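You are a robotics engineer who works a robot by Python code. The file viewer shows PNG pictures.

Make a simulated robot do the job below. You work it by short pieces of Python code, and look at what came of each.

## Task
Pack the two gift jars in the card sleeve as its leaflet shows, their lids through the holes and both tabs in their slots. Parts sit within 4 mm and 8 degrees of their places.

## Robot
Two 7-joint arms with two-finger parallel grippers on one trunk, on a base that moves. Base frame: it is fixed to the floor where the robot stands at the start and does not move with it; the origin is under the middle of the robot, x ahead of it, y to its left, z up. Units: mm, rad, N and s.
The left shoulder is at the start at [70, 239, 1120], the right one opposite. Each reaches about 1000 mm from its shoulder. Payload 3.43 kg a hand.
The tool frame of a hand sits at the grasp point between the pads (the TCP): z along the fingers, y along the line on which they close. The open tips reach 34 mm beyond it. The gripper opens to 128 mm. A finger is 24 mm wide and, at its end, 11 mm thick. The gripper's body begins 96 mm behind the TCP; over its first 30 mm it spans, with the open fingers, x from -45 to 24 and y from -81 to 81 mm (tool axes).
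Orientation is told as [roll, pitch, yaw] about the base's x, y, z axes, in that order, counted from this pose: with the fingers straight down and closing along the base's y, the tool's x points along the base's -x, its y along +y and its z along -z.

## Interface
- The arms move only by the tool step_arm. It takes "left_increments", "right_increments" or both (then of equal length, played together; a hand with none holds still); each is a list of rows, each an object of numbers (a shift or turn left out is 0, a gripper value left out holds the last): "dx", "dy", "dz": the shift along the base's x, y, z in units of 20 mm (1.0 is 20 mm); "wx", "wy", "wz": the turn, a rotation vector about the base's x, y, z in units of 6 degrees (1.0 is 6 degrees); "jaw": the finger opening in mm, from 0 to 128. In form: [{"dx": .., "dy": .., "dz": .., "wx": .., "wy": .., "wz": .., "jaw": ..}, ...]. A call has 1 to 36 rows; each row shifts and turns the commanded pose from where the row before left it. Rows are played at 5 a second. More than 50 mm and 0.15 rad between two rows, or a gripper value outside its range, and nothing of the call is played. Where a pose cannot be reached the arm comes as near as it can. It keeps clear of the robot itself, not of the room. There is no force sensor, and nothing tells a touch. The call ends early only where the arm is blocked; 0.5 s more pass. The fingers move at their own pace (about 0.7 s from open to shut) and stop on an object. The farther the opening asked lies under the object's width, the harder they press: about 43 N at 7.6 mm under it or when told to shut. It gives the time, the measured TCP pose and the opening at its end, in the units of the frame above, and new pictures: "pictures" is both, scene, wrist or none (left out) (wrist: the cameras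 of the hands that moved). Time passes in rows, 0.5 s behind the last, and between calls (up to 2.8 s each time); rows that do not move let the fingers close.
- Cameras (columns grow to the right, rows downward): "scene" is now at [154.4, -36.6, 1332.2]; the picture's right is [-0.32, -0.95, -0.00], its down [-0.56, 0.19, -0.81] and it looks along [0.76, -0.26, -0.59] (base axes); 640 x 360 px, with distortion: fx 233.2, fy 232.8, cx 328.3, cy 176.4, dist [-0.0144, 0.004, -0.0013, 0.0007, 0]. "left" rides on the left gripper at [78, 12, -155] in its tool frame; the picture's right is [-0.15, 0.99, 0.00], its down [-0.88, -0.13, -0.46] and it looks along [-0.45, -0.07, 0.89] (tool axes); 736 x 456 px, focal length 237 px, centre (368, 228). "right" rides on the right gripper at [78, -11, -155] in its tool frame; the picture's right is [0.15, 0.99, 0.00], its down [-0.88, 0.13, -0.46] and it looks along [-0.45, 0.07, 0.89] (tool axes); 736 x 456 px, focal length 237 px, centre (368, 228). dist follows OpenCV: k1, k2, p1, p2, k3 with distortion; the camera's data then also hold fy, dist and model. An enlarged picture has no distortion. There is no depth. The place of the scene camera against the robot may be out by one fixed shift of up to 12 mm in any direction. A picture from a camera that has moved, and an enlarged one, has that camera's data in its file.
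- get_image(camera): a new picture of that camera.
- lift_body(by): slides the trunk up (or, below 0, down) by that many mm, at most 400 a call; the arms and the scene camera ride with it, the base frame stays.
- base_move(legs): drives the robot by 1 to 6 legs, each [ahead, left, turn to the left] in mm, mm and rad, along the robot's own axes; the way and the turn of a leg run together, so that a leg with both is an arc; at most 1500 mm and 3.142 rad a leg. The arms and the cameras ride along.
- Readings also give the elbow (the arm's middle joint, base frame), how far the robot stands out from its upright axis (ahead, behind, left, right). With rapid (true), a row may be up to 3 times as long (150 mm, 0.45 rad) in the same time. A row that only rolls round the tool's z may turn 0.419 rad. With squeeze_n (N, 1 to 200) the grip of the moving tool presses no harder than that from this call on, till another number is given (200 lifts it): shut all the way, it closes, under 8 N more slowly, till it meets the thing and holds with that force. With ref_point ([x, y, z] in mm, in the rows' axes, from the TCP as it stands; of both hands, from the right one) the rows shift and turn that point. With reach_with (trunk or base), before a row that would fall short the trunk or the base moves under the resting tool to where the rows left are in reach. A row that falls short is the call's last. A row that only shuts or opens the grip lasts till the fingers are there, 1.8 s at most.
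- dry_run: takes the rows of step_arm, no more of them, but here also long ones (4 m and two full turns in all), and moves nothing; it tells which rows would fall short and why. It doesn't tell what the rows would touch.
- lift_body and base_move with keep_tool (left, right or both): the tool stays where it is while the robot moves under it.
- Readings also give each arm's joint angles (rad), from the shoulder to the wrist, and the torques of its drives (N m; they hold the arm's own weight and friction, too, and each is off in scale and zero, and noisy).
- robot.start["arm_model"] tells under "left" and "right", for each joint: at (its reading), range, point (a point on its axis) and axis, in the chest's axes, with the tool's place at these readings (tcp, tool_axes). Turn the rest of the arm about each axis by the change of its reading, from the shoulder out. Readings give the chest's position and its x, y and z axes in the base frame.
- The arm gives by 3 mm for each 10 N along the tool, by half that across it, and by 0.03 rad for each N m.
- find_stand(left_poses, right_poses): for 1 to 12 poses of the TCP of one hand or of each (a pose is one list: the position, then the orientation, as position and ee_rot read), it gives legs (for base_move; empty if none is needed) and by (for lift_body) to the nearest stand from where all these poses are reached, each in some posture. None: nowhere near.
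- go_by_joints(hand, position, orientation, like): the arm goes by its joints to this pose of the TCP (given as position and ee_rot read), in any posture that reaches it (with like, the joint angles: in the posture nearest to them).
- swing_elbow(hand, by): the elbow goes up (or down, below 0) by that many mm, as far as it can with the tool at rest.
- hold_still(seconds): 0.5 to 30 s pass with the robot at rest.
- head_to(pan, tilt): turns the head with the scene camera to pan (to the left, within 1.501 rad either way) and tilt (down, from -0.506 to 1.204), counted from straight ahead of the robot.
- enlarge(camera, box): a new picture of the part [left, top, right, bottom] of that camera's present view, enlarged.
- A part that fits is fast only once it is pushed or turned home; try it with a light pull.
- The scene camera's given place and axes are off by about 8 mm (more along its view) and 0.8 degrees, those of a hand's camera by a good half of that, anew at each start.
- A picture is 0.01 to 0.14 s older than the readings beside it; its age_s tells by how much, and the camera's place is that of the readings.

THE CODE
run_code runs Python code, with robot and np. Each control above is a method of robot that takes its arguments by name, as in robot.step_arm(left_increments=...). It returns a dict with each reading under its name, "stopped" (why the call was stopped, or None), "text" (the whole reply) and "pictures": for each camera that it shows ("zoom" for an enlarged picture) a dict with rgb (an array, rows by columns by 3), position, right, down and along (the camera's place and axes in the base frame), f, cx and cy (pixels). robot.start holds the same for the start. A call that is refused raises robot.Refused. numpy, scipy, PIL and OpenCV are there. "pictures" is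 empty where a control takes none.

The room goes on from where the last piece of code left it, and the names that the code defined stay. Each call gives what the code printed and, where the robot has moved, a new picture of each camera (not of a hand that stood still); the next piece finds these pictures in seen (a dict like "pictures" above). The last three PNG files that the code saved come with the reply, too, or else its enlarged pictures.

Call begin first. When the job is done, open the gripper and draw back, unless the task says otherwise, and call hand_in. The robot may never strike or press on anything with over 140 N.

Request:
begin()

```text
The code runs in /workdir/runs/start0.
clock: 0.0
left_position: [588.7, -42.9, 1001.0]
left_ee_rot: [0.0, 0.001, 0.0]
left_opening: 128.1
left_joint angles: [1.765, 0.173, -1.522, 1.536, -1.384, 1.658, -1.766]
left_joint torques: [26.53, 2.68, 5.93, -0.41, 0.08, 0.03, -0.23]
left_elbow: [489.4, 279.4, 1204.3]
right_position: [393.7, -456.1, 1066.9]
right_ee_rot: [0.002, 0.001, 0.0]
right_opening: 128.1
right_joint angles: [0.044, 2.059, 0.154, 2.154, 2.084, -1.459, 0.583]
right_joint torques: [10.05, 14.93, 4.21, -4.57, 0.09, -0.03, -0.05]
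right_elbow: [92.5, -614.8, 1327.4]
trunk travel left (down, up): [-600.0, 340.0]
robot x, y, heading: [-3.5, -1.0, 0.001]
stands out: [636.0, 299.0, 343.0, 705.0]
chest position: [3.1, -1.9, 1118.7]
chest axes: [[1.0, 0.0, -0.0034], [0.0, 1.0, 0.0018], [0.0034, -0.0018, 1.0]]
head pan, tilt: [-0.33, 0.63]
at 0 s; pictures: scene, right, left
```

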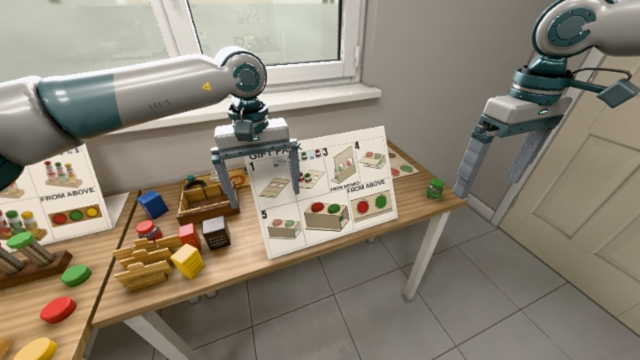

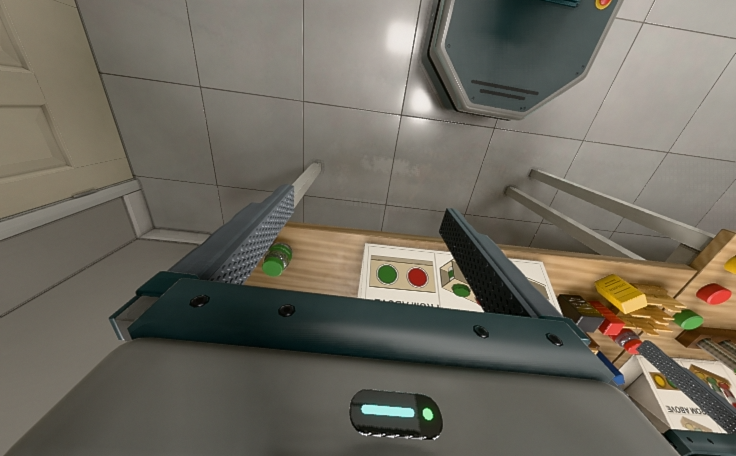

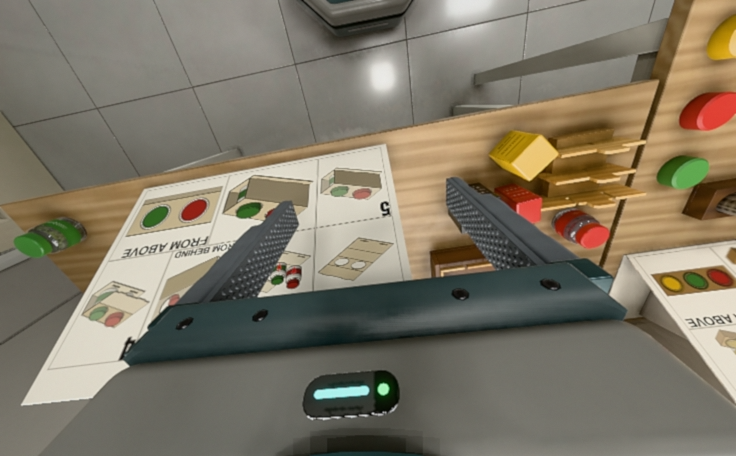

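```python
print(robot.start.keys())
print(robot.start['text'])
print(robot.start['arm_model'])
r=robot.enlarge(camera='scene', box=[240,115,420,265])
r2=robot.enlarge(camera='scene', box=[100,160,280,300])
r3=robot.enlarge(camera='scene', box=[350,120,470,220])
print(r['text'])
```

```text
dict_keys(['stopped', 'text', 'clock', 'left_position', 'left_ee_rot', 'left_opening', 'left_joint angles', 'left_joint torques', 'left_elbow', 'right_position', 'right_ee_rot', 'right_opening', 'right_joint angles', 'right_joint torques', 'right_elbow', 'trunk travel left (down, up)', 'robot x, y, heading', 'stands out', 'chest position', 'chest axes', 'head pan, tilt', 'pictures', 'arm_model'])
clock: 0.0
left_position: [588.7, -42.9, 1001.0]
left_ee_rot: [0.0, 0.001, 0.0]
left_opening: 128.1
left_joint angles: [1.765, 0.173, -1.522, 1.536, -1.384, 1.658, -1.766]
left_joint torques: [26.53, 2.68, 5.93, -0.41, 0.08, 0.03, -0.23]
left_elbow: [489.4, 279.4, 1204.3]
right_position: [393.7, -456.1, 1066.9]
right_ee_rot: [0.002, 0.001, 0.0]
right_opening: 128.1
right_joint angles: [0.044, 2.059, 0.154, 2.154, 2.084, -1.459, 0.583]
right_joint torques: [10.05, 14.93, 4.21, -4.57, 0.09, -0.03, -0.05]
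right_elbow: [92.5, -614.8, 1327.4]
trunk travel left (down, up): [-600.0, 340.0]
robot x, y, heading: [-3.5, -1.0, 0.001]
stands out: [636.0, 299.0, 343.0, 705.0]
chest position: [3.1, -1.9, 1118.7]
chest axes: [[1.0, 0.0, -0.0034], [0.0, 1.0, 0.0018], [0.0034, -0.0018, 1.0]]
head pan, tilt: [-0.33, 0.63]
{'left': {'at': [1.76488, 0.17314, -1.52158, 1.53537, -1.38422, 1.65771, -1.76645], 'range': [[-1.15192, 2.96706], [-0.40143, 2.56563], [-2.56563, 2.56563], [0.03491, 2.51327], [-2.86234, 2.86234], [-2.00713, 2.00713], [-3.00197, 3.00197]], 'point': [[66.2, 165.4, 0.3], [66.2, 241.5, 0.1], [190.3, 263.7, 24.9], [485.2, 283.3, 85.6], [537.3, 184.8, 101.5], [581.5, -38.8, 122.3], [581.8, -38.9, 67.3]], 'axis': [[0.0, -1.0, 0.0018], [-0.1963, 0.0018, 0.9806], [-0.9659, -0.1725, -0.193], [0.2043, -0.0503, -0.9776], [-0.193, 0.977, -0.0907], [0.9809, 0.1943, 0.0052], [-0.0059, 0.0027, 1.0]], 'slides': [False, False, False, False, False, False, False], 'tcp': [582.9, -39.4, -113.7], 'tool_axes': [[-1.0, 0.0001, -0.0059], [0.0001, 1.0, -0.0027], [0.0059, -0.0027, -1.0]]}, 'right': {'at': [0.04416, 2.06019, 0.15341, 2.15409, 2.08427, -1.45927, 0.58224], 'range': [[-1.15192, 2.96706], [-0.40143, 2.56563], [-2.56563, 2.56563], [0.03491, 2.51327], [-2.86234, 2.86234], [-2.00713, 2.00713], [-3.00197, 3.00197]], 'point': [[66.2, -161.2, 0.9], [66.2, -237.4, 1.0], [63.3, -350.7, 61.6], [88.7, -612.8, 208.8], [195.2, -576.7, 213.2], [385.4, -451.8, 188.5], [385.7, -451.9, 133.5]], 'axis': [[0.0, -1.0, 0.0018], [-0.9989, -0.0001, -0.0475], [-0.0223, -0.8818, 0.4711], [-0.194, 0.4661, 0.8632], [0.8309, 0.5459, -0.108], [0.5496, -0.8354, 0.0056], [0.0059, -0.0028, -1.0]], 'slides': [False, False, False, False, False, False, False], 'tcp': [386.7, -452.4, -47.5], 'tool_axes': [[-1.0, 0.0003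, -0.0059], [0.0003, 1.0, -0.0028], [0.0059, -0.0028, -1.0]]}}
2.37 times; it has an f, cx and cy of its own
at 0 s; pictures: 002_zoom.png, 003_zoom.png, 004_zoom.png
```

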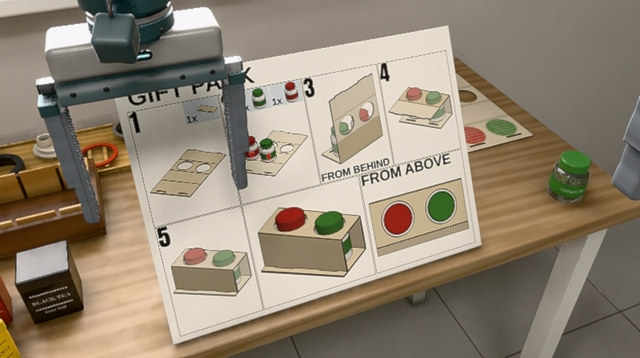

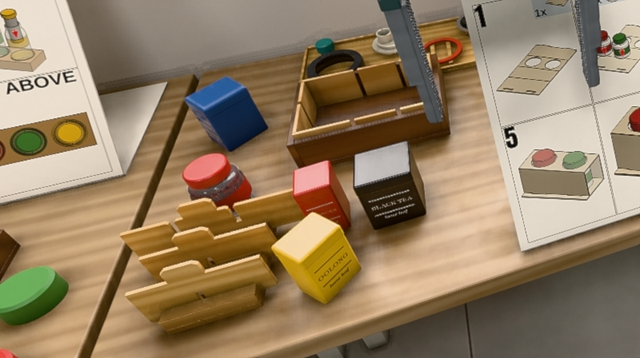

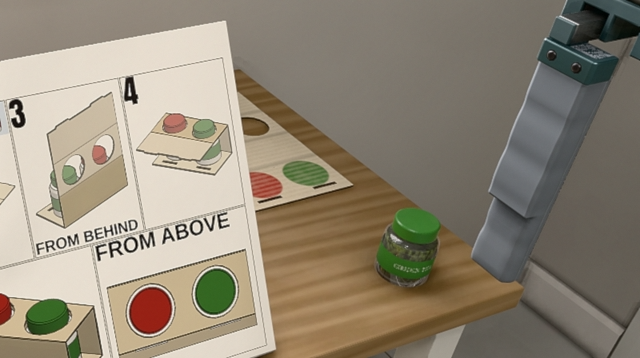

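```python
from PIL import Image
import cv2
def save(p,name):
    Image.fromarray(p['rgb']).save(name)
ims=[]
for pan,tilt in [(0.9,0.6),(0.2,0.7),(-0.5,0.7),(-1.3,0.7)]:
    r=robot.head_to(pan=pan,tilt=tilt)
    ims.append(r['pictures']['scene']['rgb'])
print({k:v for k,v in r['pictures']['scene'].items() if k!='rgb'})
Image.fromarray(np.vstack([np.hstack(ims[:2]),np.hstack(ims[2:])])).save('survey.png')
r=robot.head_to(pan=-0.33,tilt=0.63)
```

```text
{'position': array([  81.9, -100.8, 1325.1]), 'right': array([-0.9632, -0.2687,  0.0028]), 'down': array([-0.1758,  0.6223, -0.7628]), 'along': array([ 0.2033, -0.7352, -0.6467]), 'f': 233.2, 'cx': 328.3, 'cy': 176.4, 'fy': 232.8, 'dist': array([-0.0144,  0.004 , -0.0013,  0.0007,  0.    ]), 'model': 'radial', 'age_s': 0.023}
at 8 s; pictures: scene, survey.png
```

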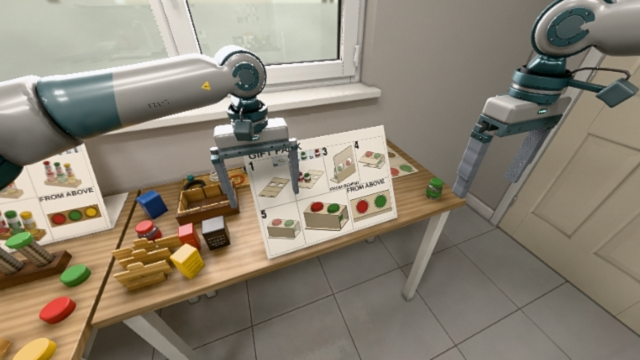

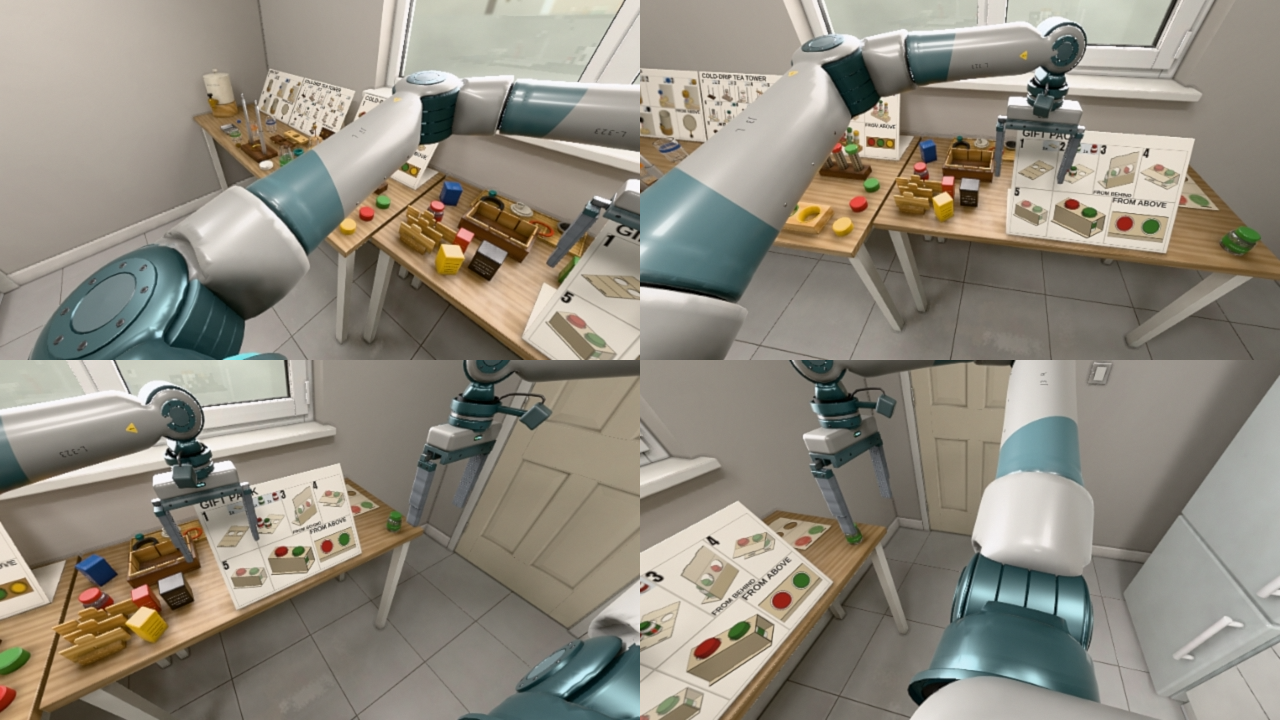

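```python
from scipy.spatial.transform import Rotation as Rot
def ray(p,u,v):
    f=p['f']; fy=p.get('fy',f)
    if p.get('dist') is not None and np.any(np.array(p['dist'])!=0):
        K=np.array([[f,0,p['cx']],[0,fy,p['cy']],[0,0,1.]])
        x,y=cv2.undistortPoints(np.array([[[u,v]]],float),K,np.array(p['dist'],float))[0,0]
    else:
        x=(u-p['cx'])/f; y=(v-p['cy'])/fy
    d=np.array(p['along'])+x*np.array(p['right'])+y*np.array(p['down'])
    return np.array(p['position'],float), d/np.linalg.norm(d)
def onz(p,u,v,z):
    o,d=ray(p,u,v); return o+d*(z-o[2])/d[2]
def proj(p,P):
    P=np.atleast_2d(np.array(P,float))-np.array(p['position'])
    x=P@np.array(p['right']); y=P@np.array(p['down']); z=P@np.array(p['along'])
    x=x/z;y=y/z
    if p.get('dist') is not None:
        k1,k2,p1,p2,k3=p['dist']; r2=x*x+y*y; g=1+k1*r2+k2*r2**2+k3*r2**3
        x,y=x*g+2*p1*x*y+p2*(r2+2*x*x), y*g+p1*(r2+2*y*y)+2*p2*x*y
    return np.stack([p['cx']+p['f']*x,p['cy']+p.get('fy',p['f'])*y],1)
def tri(obs):
    A=np.zeros((3,3));b=np.zeros(3);rs=[]
    for p,u,v in obs:
        o,d=ray(p,u,v); M=np.eye(3)-np.outer(d,d); A+=M;b+=M@o; rs.append((o,M))
    X=np.linalg.solve(A,b)
    return X,[round(float(np.linalg.norm(M@(X-o))),1) for o,M in rs]
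np.set_printoptions(precision=3,suppress=True)
S=robot.start['pictures']
print('green lid',tri([(S['scene'],437,183),(S['right'],273,267),(S['left'],32,245)]))
print('red lid',tri([(S['scene'],146,227),(S['left'],595,236)]))
print('table corner',tri([(S['scene'],467,200),(S['left'],3,203)]))
print('leaflet BL',tri([(S['scene'],269,259),(S['left'],386,144),(S['right'],542,262)]))
print('leaflet BR',tri([(S['scene'],398,217),(S['left'],145,188),(S['right'],364,243)]))
print('leaflet TR',tri([(S['scene'],384,125),(S['left'],23,405)]))
```

```text
green lid (array([ 639.037, -616.071,  820.294]), [8.4, 4.8, 7.7])
red lid (array([761.618, 321.982, 807.211]), [2.3, 2.3])
table corner (array([ 569.977, -691.787,  771.739]), [9.4, 9.4])
leaflet BL (array([573.976,  -8.769, 759.858]), [4.6, 6.3, 6.6])
leaflet BR (array([ 586.248, -432.655,  763.028]), [7.2, 8.6, 4.9])
leaflet TR (array([ 726.503, -412.007, 1031.118]), [6.8, 6.8])
at 8 s; pictures: none, as the robot has not moved
```

```python
R0=np.array([[-1,0,0],[0,1,0],[0,0,-1.]])
def rpy2R(rpy): return Rot.from_euler('xyz',rpy).as_matrix()@R0
def R2rpy(R): return Rot.from_matrix(R@R0.T).as_euler('xyz')
ST=dict(robot.start)
def upd(r):
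    for k,v in r.items():
        if k not in('pictures',): ST[k]=v
    return r
def pose(h): return np.array(ST[h+'_position'],float), rpy2R(ST[h+'_ee_rot'])
def rows_to(p0,Ra,p1,Rb,step=30,ang=0.12,jaw=None,n=None):
    d=np.array(p1,float)-p0; w=Rot.from_matrix(Rb@Ra.T).as_rotvec()
    if n is None: n=max(1,int(np.ceil(np.linalg.norm(d)/step)),int(np.ceil(np.linalg.norm(w)/ang)))
    dd=d/n/20; ww=np.degrees(w)/n/6
    row=dict(dx=dd[0],dy=dd[1],dz=dd[2],wx=ww[0],wy=ww[1],wz=ww[2])
    row={k:float(v) for k,v in row.items()}
    if jaw is not None: row['jaw']=float(jaw)
    return [dict(row) for _ in range(n)]
def show(h=None):
    for k in ([h] if h else ['left','right']):
        print(k,ST[k+'_position'],ST[k+'_ee_rot'],'open',ST[k+'_opening'],'q',ST[k+'_joint angles'],'elb',ST[k+'_elbow'])
def move(h,p1=None,R=None,step=30,ang=0.12,jaw=None,pics=None,dry=False,**kw):
    p0,Ra=pose(h)
    if p1 is None: p1=p0
    if R is None: R=Ra
    rows=rows_to(p0,Ra,p1,R,step,ang,jaw)
    if dry:
        r=robot.dry_run(**{h+'_increments':rows[:36]}); print(r['text']); return r
    for i in range(0,len(rows),36):
        a={h+'_increments':rows[i:i+36]}; a.update(kw)
        if pics: a['pictures']=pics
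        r=upd(robot.step_arm(**a))
        if r['stopped']: print('STOPPED',r['stopped']); break
    show(h)
    return r
r=move('left',[560,-43,1100])
r=move('left',[480,350,1120])
print(r['text'])
r=upd(robot.head_to(pan=-0.4,tilt=0.65))
r=robot.get_image(camera='scene')
```

```text
left [559.1, -43.3, 1102.0] [0.0, 0.001, 0.0] open 128.1 q [1.895, 0.164, -1.424, 1.524, -1.255, 1.777, -1.724] elb [474.7, 276.4, 1262.5]
left [479.8, 351.5, 1121.4] [-0.001, 0.001, 0.0] open 128.1 q [2.101, 1.059, -1.571, 1.965, -1.138, 1.888, -2.166] elb [275.4, 596.6, 1242.3]
clock: 13.7
left_position: [479.8, 351.5, 1121.4]
left_ee_rot: [-0.001, 0.001, 0.0]
left_opening: 128.1
left_joint angles: [2.101, 1.059, -1.571, 1.965, -1.138, 1.888, -2.166]
left_joint torques: [17.19, -8.84, 5.7, -2.05, -0.1, 0.26, -0.01]
left_elbow: [275.4, 596.6, 1242.3]
right_position: [394.1, -456.0, 1067.9]
right_ee_rot: [0.002, 0.001, 0.0]
right_opening: 128.1
right_joint angles: [0.042, 2.058, 0.152, 2.15, 2.084, -1.459, 0.579]
right_joint torques: [11.74, 14.68, 4.28, -4.11, 0.1, -0.11, -0.07]
right_elbow: [93.0, -614.8, 1326.2]
left joints allow a turn about the tool's z of: [0.873, -5.411]
trunk travel left (down, up): [-600.0, 340.0]
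robot x, y, heading: [-3.5, -1.0, 0.001]
stands out: [535.0, 299.0, 670.0, 704.0]
chest position: [3.3, 0.1, 1121.0]
chest axes: [[1.0, 0.0, -0.0027], [0.0, 1.0, 0.0005], [0.0027, -0.0005, 1.0]]
head pan, tilt: [-0.332, 0.632]
at 15 s; pictures: scene, left
```

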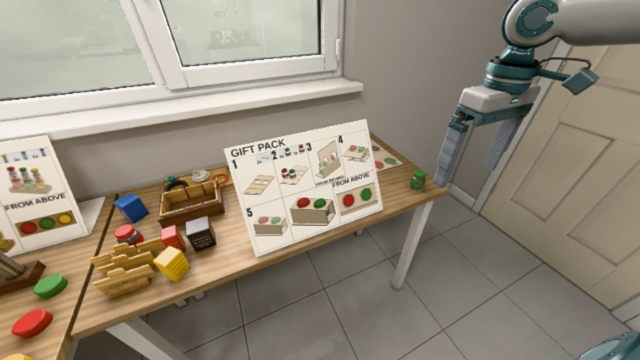

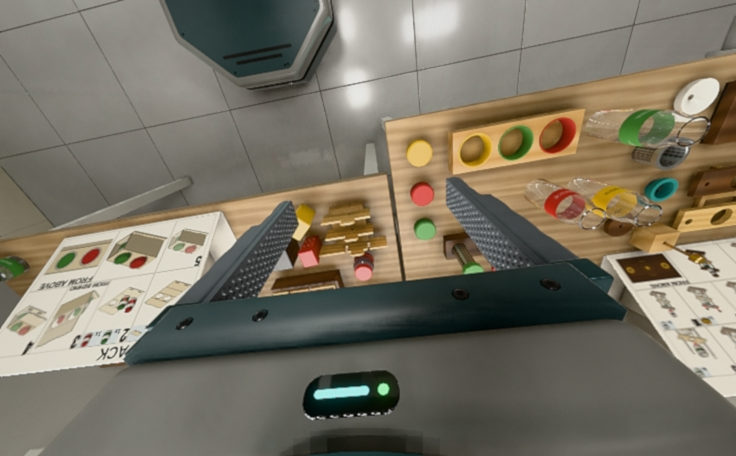

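```python
r=robot.enlarge(camera='scene', box=[222,135,322,205])
r=robot.enlarge(camera='scene', box=[295,120,385,195])
r=robot.enlarge(camera='scene', box=[240,175,390,260])
```

```text
at 15 s; pictures: 016_zoom.png, 017_zoom.png, 018_zoom.png
```

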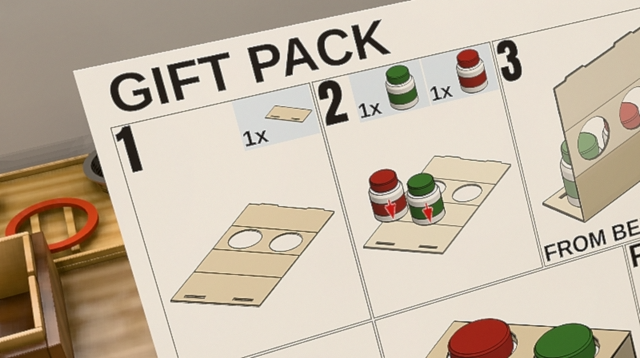

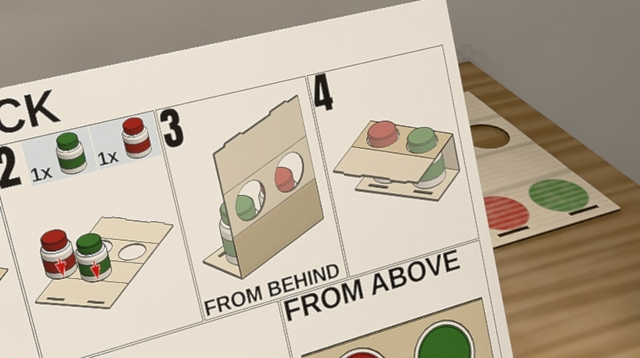

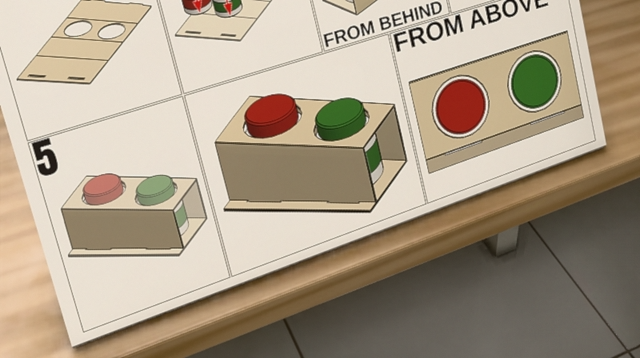

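```python
p=seen['scene']
for n,uv,z in [('card corner',(403,163),760),('green dot',(391,160),760),('red dot',(378,164),760),('hole',(376,148),760),('table FR',(447,191),760),('table BR',(370,131),760),('jar',(418,186),760),('floor leg',(399,285),0),('wall floor',(475,222),0),('wall floor',(620,318),0),('redjar',(131,243),760)]:
    print(n,onz(p,*uv,z))
r=robot.enlarge(camera='scene', box=[350,120,460,200])
r=robot.enlarge(camera='scene', box=[85,165,235,290])
```

```text
card corner [ 799.851 -668.429  760.   ]
green dot [ 840.089 -634.003  760.   ]
red dot [ 835.542 -563.621  760.   ]
hole [ 955.613 -628.731  760.   ]
table FR [ 582.551 -704.23   760.   ]
table BR [1123.038 -695.807  760.   ]
jar [ 648.313 -623.766  760.   ]
floor leg [ 626.421 -691.196    0.   ]
wall floor [  804.893 -1512.422     0.   ]
wall floor [   21.737 -1652.165     0.   ]
redjar [763.157 332.257 760.   ]
at 15 s; pictures: 019_zoom.png, 020_zoom.png
```

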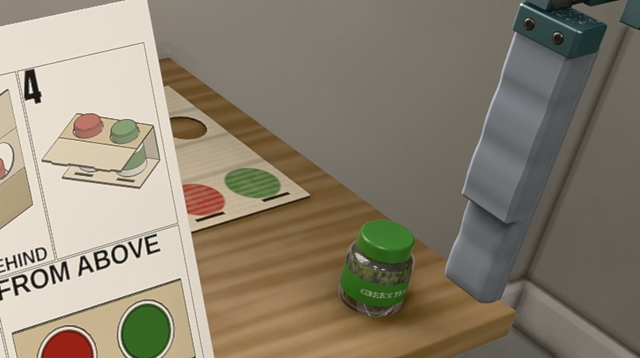

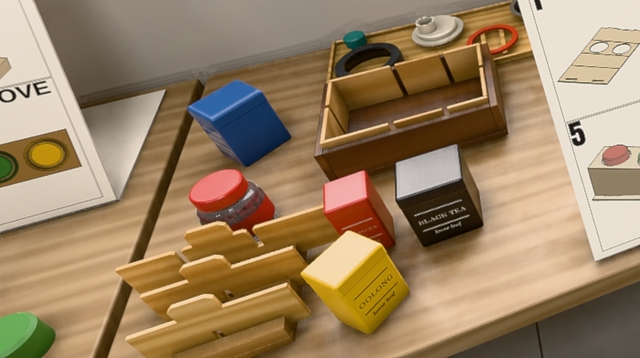

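```python
import time
r=move('left',[740,310,1020],pics='both')
L1=r['pictures']
r=robot.enlarge(camera='left', box=[268,130,468,290])
Z1=r['pictures']['zoom']
```

```text
left [739.6, 308.2, 1019.1] [0.003, 0.006, 0.0] open 128.1 q [1.808, 0.59, -1.648, 1.122, -1.417, 1.709, -2.608] elb [432.0, 451.1, 1208.6]
at 17 s; pictures: scene, left, 022_zoom.png
```

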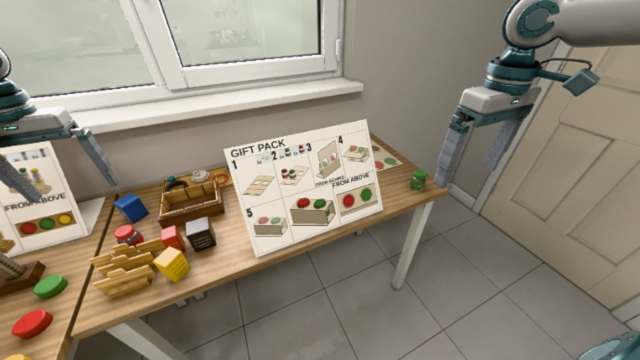

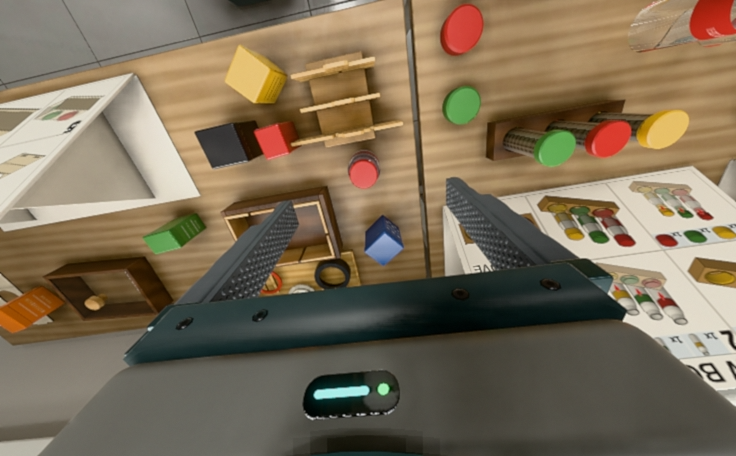

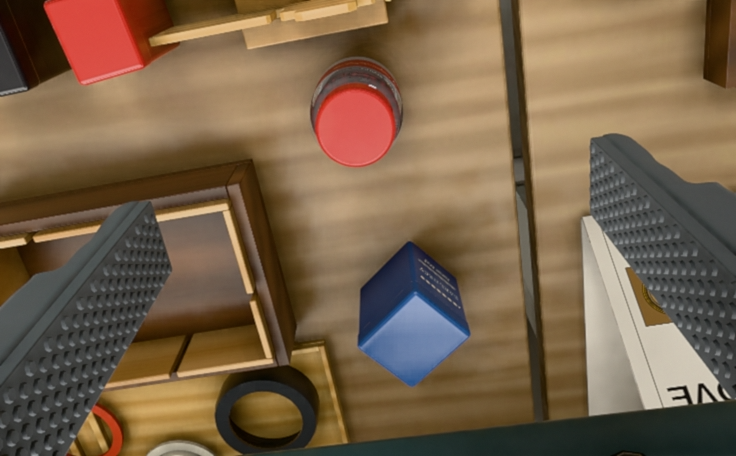

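```python
def zoom_at(cam,P,half=40,asp=None):
    p=robot.get_image(camera=cam)['pictures'][cam]
    u,v=proj(p,P)[0]
    H,W=p['rgb'].shape[:2]
    hw=half*W/H if asp is None else half*asp
    box=[int(max(0,u-hw)),int(max(0,v-half)),int(min(W,u+hw)),int(min(H,v+half))]
    z=robot.enlarge(camera=cam,box=box)['pictures']['zoom']
    return p,z
views=[]
for P in [[770,320,930],[820,320,930],[770,270,930],[720,340,930]]:
    move('left',P,R=rpy2R([0,0,0]))
    p,z=zoom_at('left',[762,325,810],45)
    views.append((p,z,pose('left')))
Image.fromarray(np.vstack([np.hstack([views[0][1]['rgb'],views[1][1]['rgb']]),np.hstack([views[2][1]['rgb'],views[3][1]['rgb']])])).save('v.png')
print({k:v for k,v in z.items() if k!='rgb'})
```

```text
left [769.8, 319.2, 928.5] [-0.002, -0.001, -0.002] open 128.1 q [1.681, 0.56, -1.681, 1.019, -1.466, 1.571, -2.688] elb [446.8, 441.3, 1159.7]
left [821.3, 319.9, 930.7] [-0.004, 0.001, -0.002] open 128.1 q [1.656, 0.365, -1.672, 0.583, -1.464, 1.595, -2.927] elb [479.7, 362.7, 1156.0]
left [768.7, 271.9, 929.8] [0.008, -0.009, 0.0] open 128.1 q [1.681, 0.506, -1.672, 1.058, -1.475, 1.569, -2.594] elb [457.9, 417.8, 1165.9]
left [718.6, 341.0, 930.8] [-0.004, 0.003, 0.001] open 128.1 q [1.693, 0.712, -1.665, 1.279, -1.475, 1.581, -2.576] elb [413.4, 494.2, 1165.1]
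{'position': array([ 641.5,  352.3, 1087.2]), 'right': array([ 0.145,  0.989, -0.003]), 'down': array([ 0.883, -0.128,  0.452]), 'along': array([ 0.447, -0.068, -0.892]), 'f': 1200.1, 'cx': 406.0, 'cy': 293.9, 'age_s': 0.045}
at 22 s; pictures: scene, left, v.png
```

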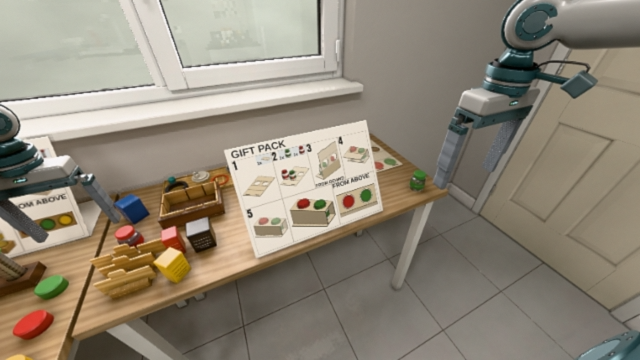

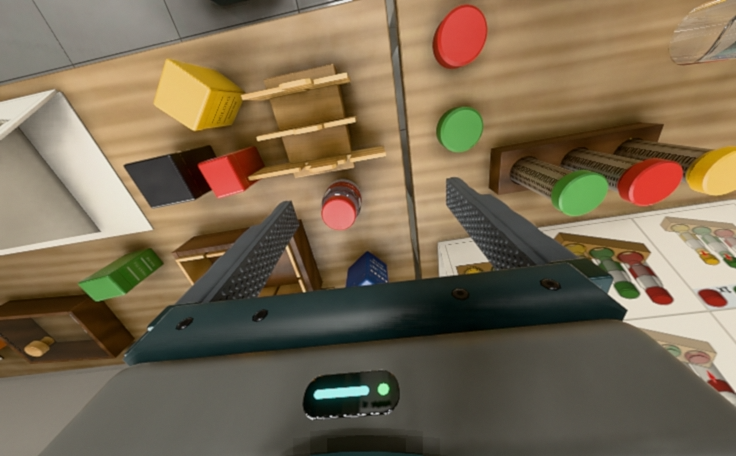

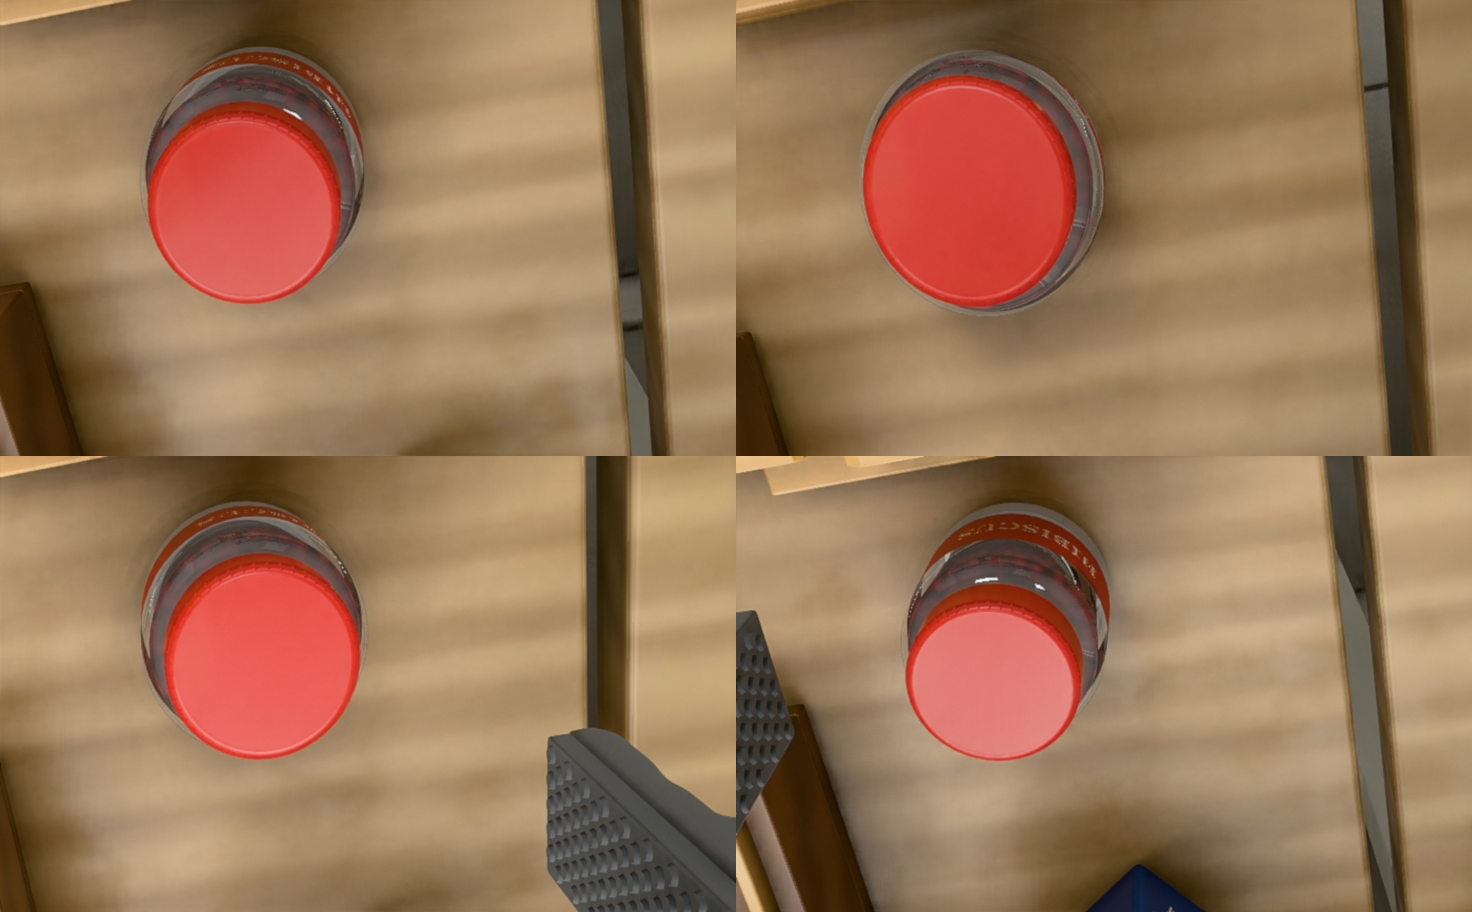

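```python
c=[(245,210),(231,195),(262,209),(257,228)]
X,e=tri([(v[1],*uv) for v,uv in zip(views,c)]+[(Z1,355,127)])
print(X,e)
for v,(a,b),(u,w) in zip(views,[(148,342),(127,338),(165,360),(170,345)],c):
    print(np.linalg.norm(onz(v[1],a,w,X[2])-onz(v[1],b,w,X[2])))
p=views[3][0]
for n,uv,z in [('rack L',(250,180),815),('rack R',(384,153),815),('rack base',(355,170),770),('table edge',(400,130),760),('box corner',(303,222),800),('blue',(366,252),830)]:
    print(n,onz(p,*uv,z))
print(tri([(L1['left'],402,123),(p,385,152)]),tri([(L1['left'],293,143),(p,249,179)]))
print('jar body dia', np.linalg.norm(onz(views[1][1],124,180,800)-onz(views[1][1],368,180,800)))
```

```text
[750.054 299.355 824.676] [0.5, 1.0, 0.5, 0.5, 1.0]
42.19974414185503
42.059768171294316
42.015123781616936
41.79303097023942
rack L [695.794 203.993 815.   ]
rack R [688.195 362.599 815.   ]
rack base [712.1   323.457 770.   ]
table edge [672.34  388.208 760.   ]
box corner [763.985 245.219 800.   ]
blue [804.259 325.043 830.   ]
(array([688.587, 364.174, 807.484]), [0.0, 0.0]) (array([691.144, 210.764, 829.256]), [0.6, 0.6])
jar body dia 52.95724303596368
at 22 s; pictures: none, as the robot has not moved
```

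```python
move('left',[750,299,950])
for yaw,P in [(1.57,[750,299,950]),(1.57,[750,250,950]),(3.0,[750,290,950]),(3.0,[700,290,930])]:
    move('left',P,R=rpy2R([0,0,yaw]))
    p,z=zoom_at('left',X,40)
    views.append((p,z,pose('left')))
Image.fromarray(np.vstack([np.hstack([views[4][1]['rgb'],views[5][1]['rgb']]),np.hstack([views[6][1]['rgb'],views[7][1]['rgb']])])).save('v.png')
for v in views[4:]: print(proj(v[1],X), v[1]['rgb'].shape)
```

```text
left [748.9, 297.9, 952.1] [-0.004, 0.005, 0.001] open 128.1 q [1.705, 0.581, -1.651, 1.136, -1.463, 1.613, -2.588] elb [441.8, 448.3, 1174.7]
left [752.0, 300.6, 947.2] [-0.001, -0.004, 1.57] open 128.1 q [1.724, 0.578, -1.717, 1.129, -1.433, 1.567, -1.028] elb [443.0, 446.0, 1183.3]
left [751.9, 250.4, 949.4] [0.002, 0.003, 1.571] open 128.1 q [1.735, 0.513, -1.702, 1.143, -1.419, 1.581, -0.949] elb [454.6, 422.6, 1184.0]
left [747.6, 288.5, 951.5] [-0.003, -0.006, 3.002] open 128.1 q [1.772, 0.564, -1.773, 1.141, -1.379, 1.557, 0.421] elb [444.2, 439.7, 1189.0]
left [697.6, 291.4, 931.2] [-0.001, 0.005, 3.002] open 128.1 q [1.768, 0.684, -1.78, 1.412, -1.412, 1.506, 0.569] elb [419.9, 487.2, 1178.8]
[[370.06  233.163]] (456, 736, 3)
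[[373.05  231.861]] (456, 736, 3)
[[371.016 229.838]] (456, 736, 3)
[[372.52  229.347]] (456, 736, 3)
at 31 s; pictures: scene, left, v.png
```

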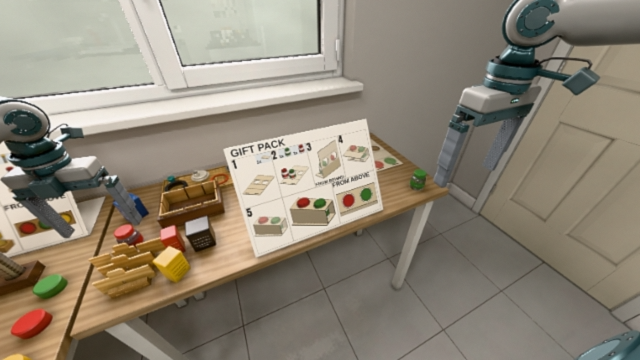

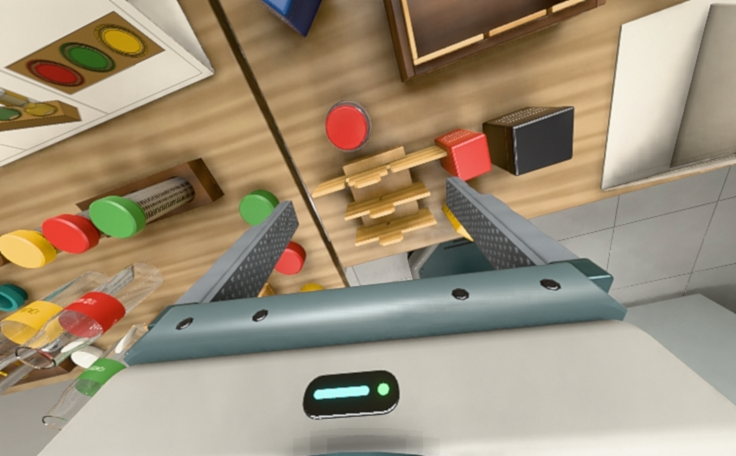

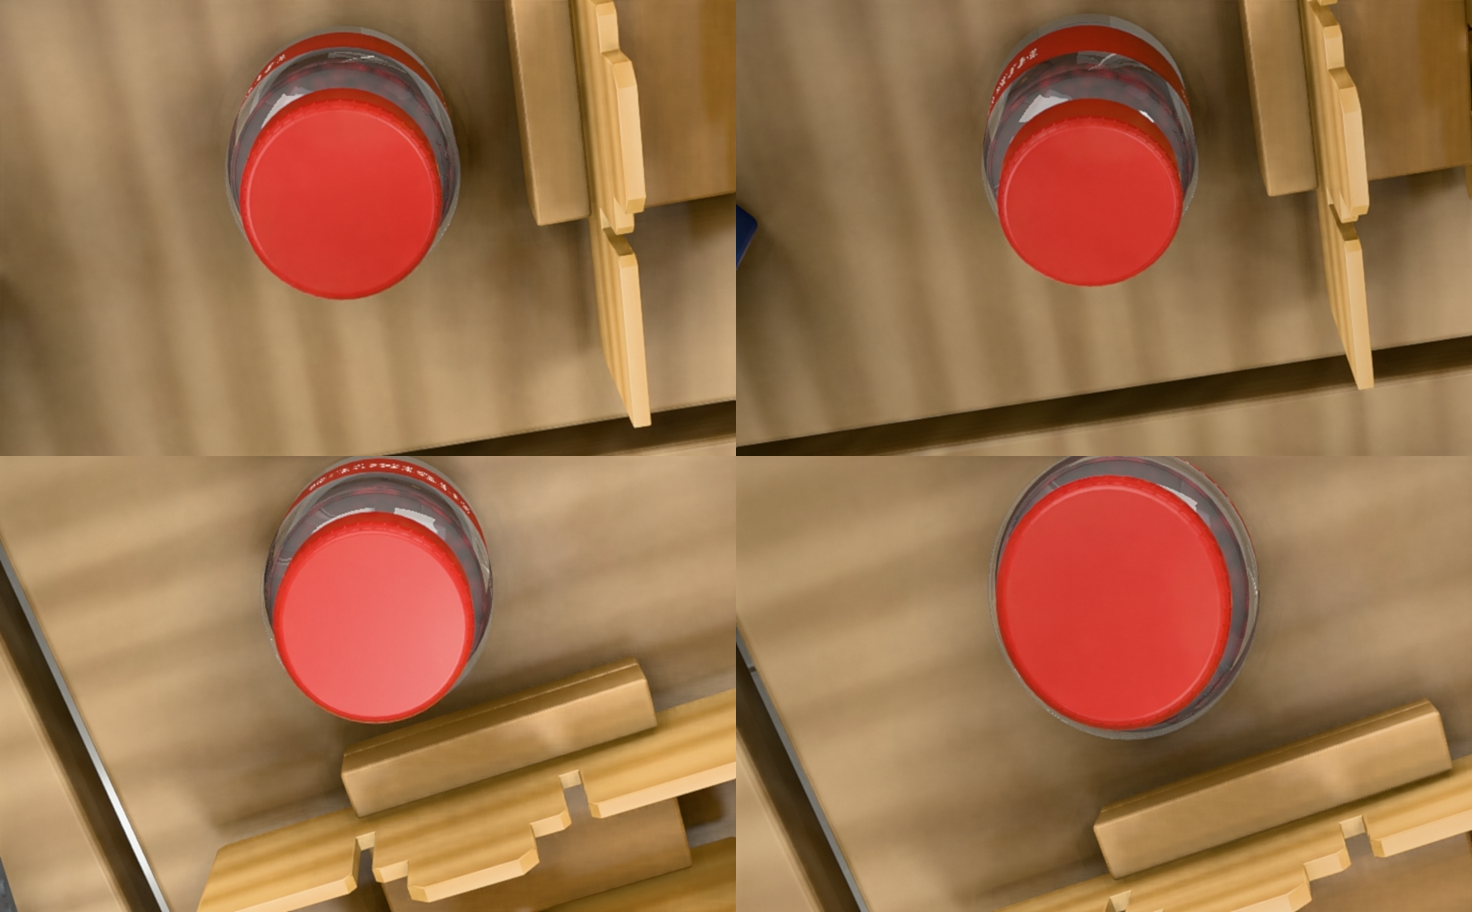

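```python
c+= [(341,202),(354,203),(374,168),(376,149)]
move('left',[750,299,950],R=rpy2R([0,0,1.5]))
move('left',[750,299,950],R=rpy2R([0,0,0]))
def jaw(h,w,n=1,**kw):
    r=upd(robot.step_arm(**{h+'_increments':[{'jaw':float(w)}]*n},**kw)); 
    if r['stopped']: print(r['stopped'])
    print(h,'opening',ST[h+'_opening']); return r
FT={'left':[],'right':[]}
for w in [0,40,80]:
    jaw('left',w,2)
    z=robot.enlarge(camera='left',box=[288,160,448,260])['pictures']['zoom']
    FT['left'].append((z,pose('left'),ST['left_opening']))
def draw(p,pts,col=(255,0,255),img=None,r=3):
    img=p['rgb'].copy() if img is None else img
    for u,v in proj(p,pts):
        if abs(u)<5000 and abs(v)<5000: cv2.circle(img,(int(round(u)),int(round(v))),r,col,1)
    return img
ims=[]
for z,(P,R),w in FT['left']:
    pts=[P+R@np.array([x,s*w/2,34]) for x in(-12,12) for s in(-1,1)]
    ims.append(draw(z,pts))
Image.fromarray(np.vstack(ims)).save('v.png')
```

```text
left [752.1, 297.5, 948.4] [0.003, -0.004, 1.494] open 128.1 q [1.728, 0.572, -1.7, 1.122, -1.438, 1.59, -1.105] elb [445.3, 444.2, 1175.5]
left [750.3, 300.9, 950.8] [0.002, 0.006, 0.002] open 128.1 q [1.714, 0.578, -1.663, 1.126, -1.457, 1.613, -2.597] elb [444.8, 444.4, 1172.3]
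left opening 0.0
left opening 40.0
left opening 80.0
at 41 s; pictures: scene, left, v.png
```

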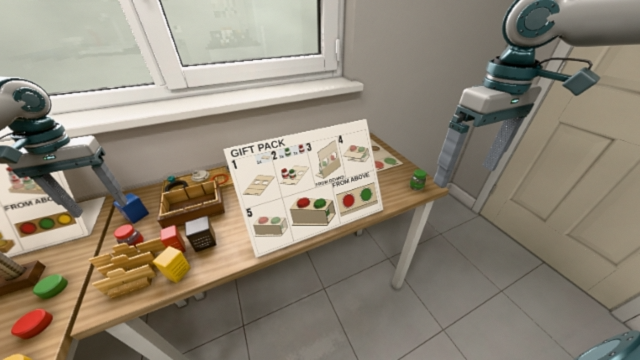

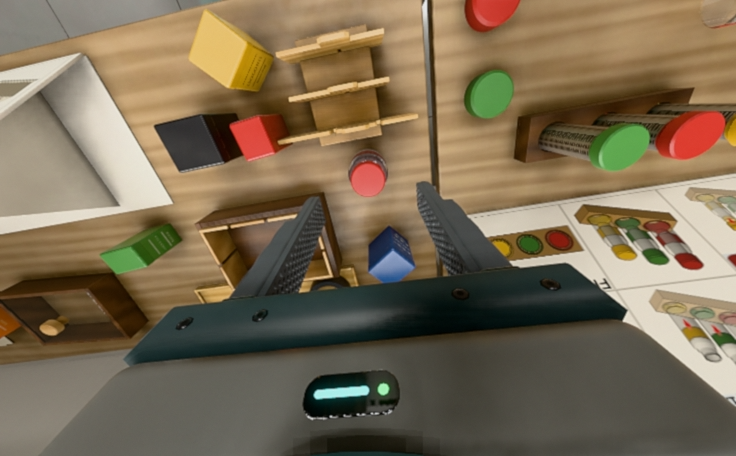

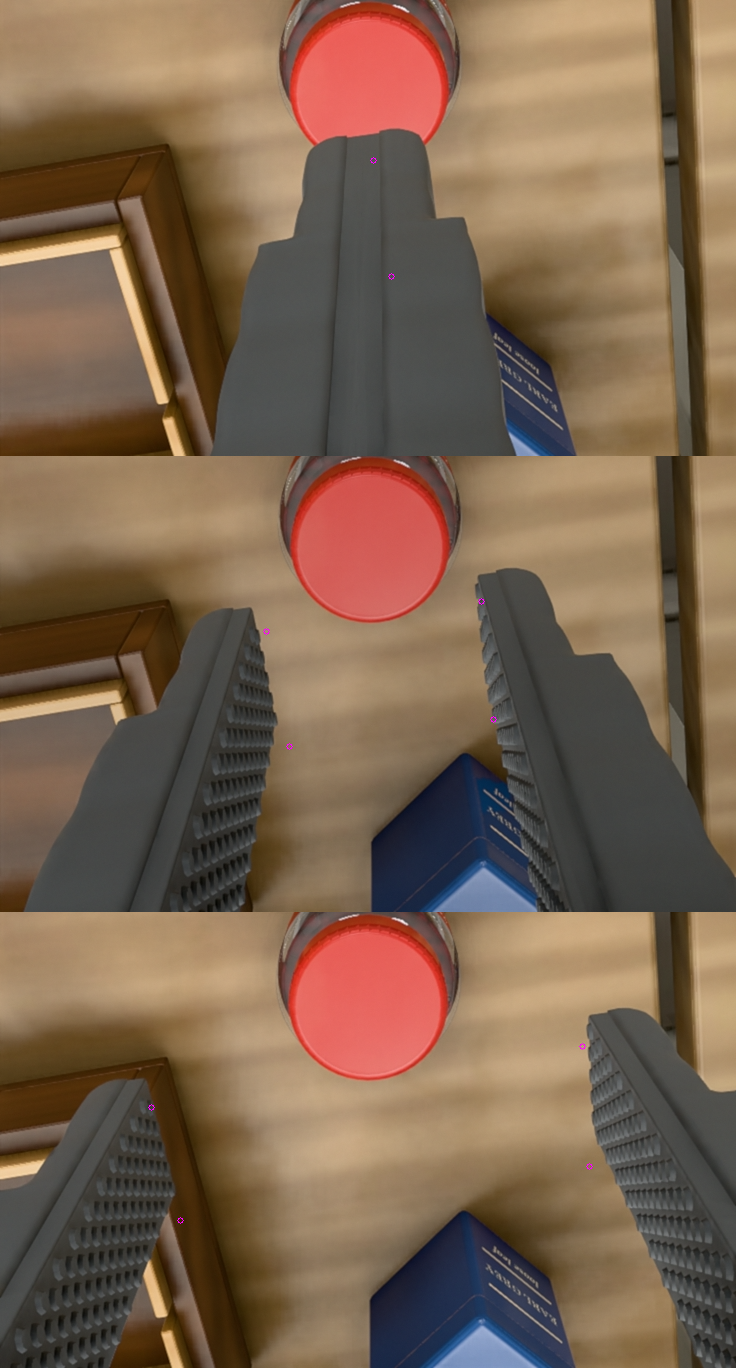

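```python
from scipy.optimize import least_squares
CAL={'left':np.zeros(6),'right':np.zeros(6),'scene':np.zeros(6)}
def cor(p,cal):
    if isinstance(cal,str): cal=CAL[cal]
    M=np.stack([p['right'],p['down'],p['along']],1).astype(float)
    U,_,Vt=np.linalg.svd(M); M=U@Vt
    q=dict(p); q['position']=np.array(p['position'])+M@cal[:3]
    M2=M@Rot.from_rotvec(cal[3:]/1000).as_matrix()
    q['right'],q['down'],q['along']=M2.T
    return q
def perr(p,P,uv):
    d=np.linalg.norm(P-p['position']); return (proj(p,P)[0]-uv)*d/p['f']
ftobsL=[(0,12,0,(363,133)),(1,12,-1,(251,152)),(1,12,1,(477,119)),(2,12,-1,(144,167)),(2,12,1,(589,103)),(2,-12,-1,(174,283)),(1,-12,-1,(274,266))]
lidobs=[(v[1],uv) for v,uv in zip(views,c)]+[(Z1,(355,127)),(FT['left'][2][0],(368,1005-912+3))]
def res(x,usef=1):
    cal=x[:6]; X=x[6:9]; r=[]
    for p,uv in lidobs: r+=list(perr(cor(p,cal),X,uv)/0.6)
    for i,xx,s,uv in ftobsL:
        z,(P,R),w=FT['left'][i]
        r+=list(usef*perr(cor(z,cal),P+R@np.array([xx,s*(w/2+x[9]),34]),uv)/0.7)
    r+=list(cal[:3]/4)+list(cal[3:]/7)+[x[9]/1]
    return np.array(r)
for uf in (0,1):
    s=least_squares(res,np.r_[np.zeros(6),X,0],args=(uf,)); print(s.x, np.sqrt(np.mean(s.fun**2))); print(s.fun)
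CAL['left']=s.x[:6]; XR=s.x[6:9]
```

```text
[ -0.582   4.229   1.928  -7.908  -3.249   4.304 756.524 297.498 827.072
   0.   ] 0.6831744773749813
[ 1.103  0.818  0.364 -1.241  0.076  1.025  0.205  0.359  1.024 -1.222
 -1.322 -0.095  0.462 -0.065 -0.872  0.872  0.246  1.138 -1.324 -1.402
  0.    -0.     0.    -0.     0.    -0.     0.    -0.     0.    -0.
  0.    -0.     0.    -0.    -0.145  1.057  0.482 -1.13  -0.464  0.615
  0.   ]
[  3.781   2.829   3.816  -8.099 -15.705  -4.306 756.48  297.602 823.711
   0.668] 1.0886662451687639
[ 0.449  0.618  0.015 -0.964 -0.914  1.275 -0.407 -0.432  0.603 -1.002
 -1.892 -0.13  -0.075  0.089 -1.667  1.393  1.634  1.06  -1.724 -1.446
  1.756 -0.263  1.516 -1.028  1.71  -0.678 -0.893  0.307 -0.356  0.665
 -0.79   0.452  2.007  0.076  0.945  0.707  0.954 -1.157 -2.244 -0.615
  0.668]
at 41 s; pictures: none, as the robot has not moved
```

```python
def z_at_r(p,u,v,C,r):
    o,d=ray(p,u,v); a=d[:2]@d[:2]; b=2*d[:2]@(o[:2]-C[:2]); cc=(o[:2]-C[:2])@(o[:2]-C[:2])-r*r
    t=(-b-np.sqrt(b*b-4*a*cc))/(2*a); return (o+t*d)
q=cor(views[3][1],'left')
print(z_at_r(q,281,47,XR,25),z_at_r(q,280,60,XR,26.5),z_at_r(q,275,85,XR,26.5),z_at_r(q,262,128,XR,21))
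print(tri([(cor(views[4][1],'left'),639,427),(cor(views[5][1],'left'),630,388)]))
print(tri([(cor(views[4][1],'left'),537,224),(cor(views[5][1],'left'),533,195),(cor(views[6][1],'left'),358,358),(cor(views[7][1],'left'),377,420)]))
jaw('left',72)
move('left',[756.5,297.5,880],R=rpy2R([0,0,0]))
move('left',[756.5,297.5,860],R=rpy2R([0,0,0]),step=10,pics='both')
```

```text
[731.724 301.086 757.128] [730.546 303.048 774.715] [730.808 304.173 796.134] [735.93  301.926 812.729]
(array([695.311, 365.472, 808.033]), [1.1, 1.1])
(array([711.894, 314.046, 805.916]), [3.9, 4.5, 2.8, 5.3])
left opening 72.1
left [756.4, 298.4, 878.6] [0.002, 0.002, 0.003] open 72.1 q [1.614, 0.572, -1.676, 1.117, -1.504, 1.513, -2.597] elb [448.8, 444.0, 1132.3]
left [756.9, 297.6, 859.3] [0.002, 0.002, 0.003] open 72.1 q [1.588, 0.567, -1.677, 1.112, -1.515, 1.489, -2.597] elb [448.8, 440.1, 1123.9]
at 44 s; pictures: scene, left
```

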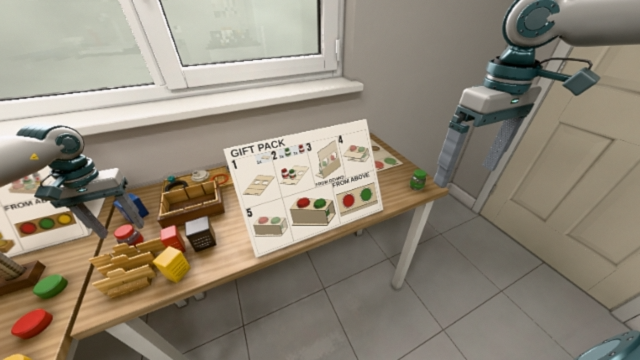

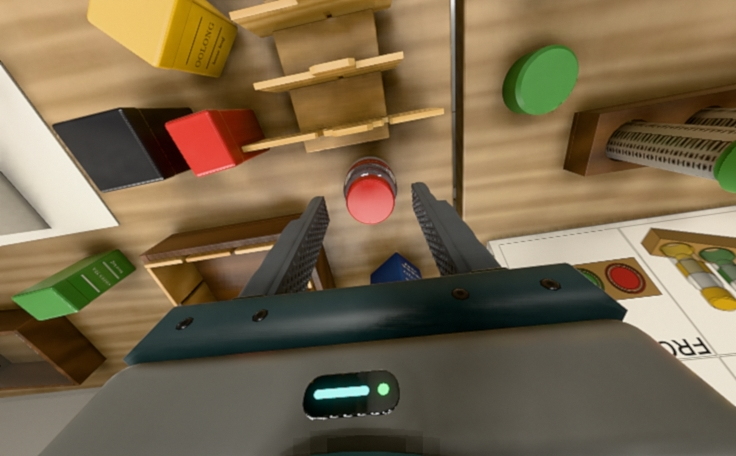

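```python
print(tri([(cor(Z1,'left'),251,159),(cor(FT['left'][1][0],'left'),167,145),(cor(views[7][0],'left'),403,81)]))
p,z=zoom_at('left',XR,60)
q=cor(z,'left')
ring=[XR+21*np.array([np.cos(a),np.sin(a),0]) for a in np.arange(0,6.28,.3)]
Image.fromarray(draw(q,ring,(0,255,255))).save('v.png')
```

```text
(array([782.747, 223.98 , 761.414]), [0.7, 0.6, 0.3])
at 44 s; pictures: v.png
```

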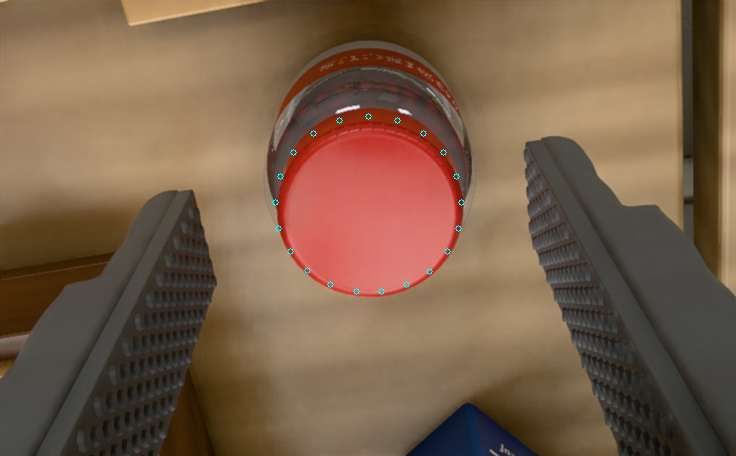

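```python
move('left',[757,297.5,808],R=rpy2R([0,0,0]),step=10)
jaw('left',0,1,squeeze_n=20)
upd(robot.hold_still(seconds=0.6)); show('left')
GR=pose('left')
p,z=zoom_at('left',XR,60); a=z['rgb']
move('left',[757,297.5,850],step=10)
move('left',[757,297.5,950],step=25)
P,R=pose('left')
p,z=zoom_at('left',P+R@np.array([0,0,-17]),60)
Image.fromarray(np.vstack([a,z['rgb']])).save('v.png')
```

```text
left [757.3, 297.8, 810.3] [0.001, -0.003, -0.006] open 72.1 q [1.52, 0.562, -1.686, 1.1, -1.546, 1.415, -2.611] elb [449.6, 441.4, 1098.8]
left opening 51.3
left [757.7, 297.7, 809.8] [0.0, 0.002, 0.0] open 51.3 q [1.518, 0.557, -1.686, 1.089, -1.543, 1.422, -2.609] elb [451.9, 438.5, 1097.9]
left [756.1, 295.6, 850.5] [-0.002, 0.002, 0.0] open 51.3 q [1.571, 0.567, -1.67, 1.108, -1.525, 1.478, -2.601] elb [448.1, 441.6, 1117.1]
left [758.3, 299.1, 950.3] [-0.002, 0.003, 0.0] open 51.3 q [1.712, 0.56, -1.662, 1.087, -1.456, 1.611, -2.618] elb [448.2, 437.5, 1169.3]
at 51 s; pictures: scene, left, v.png
```

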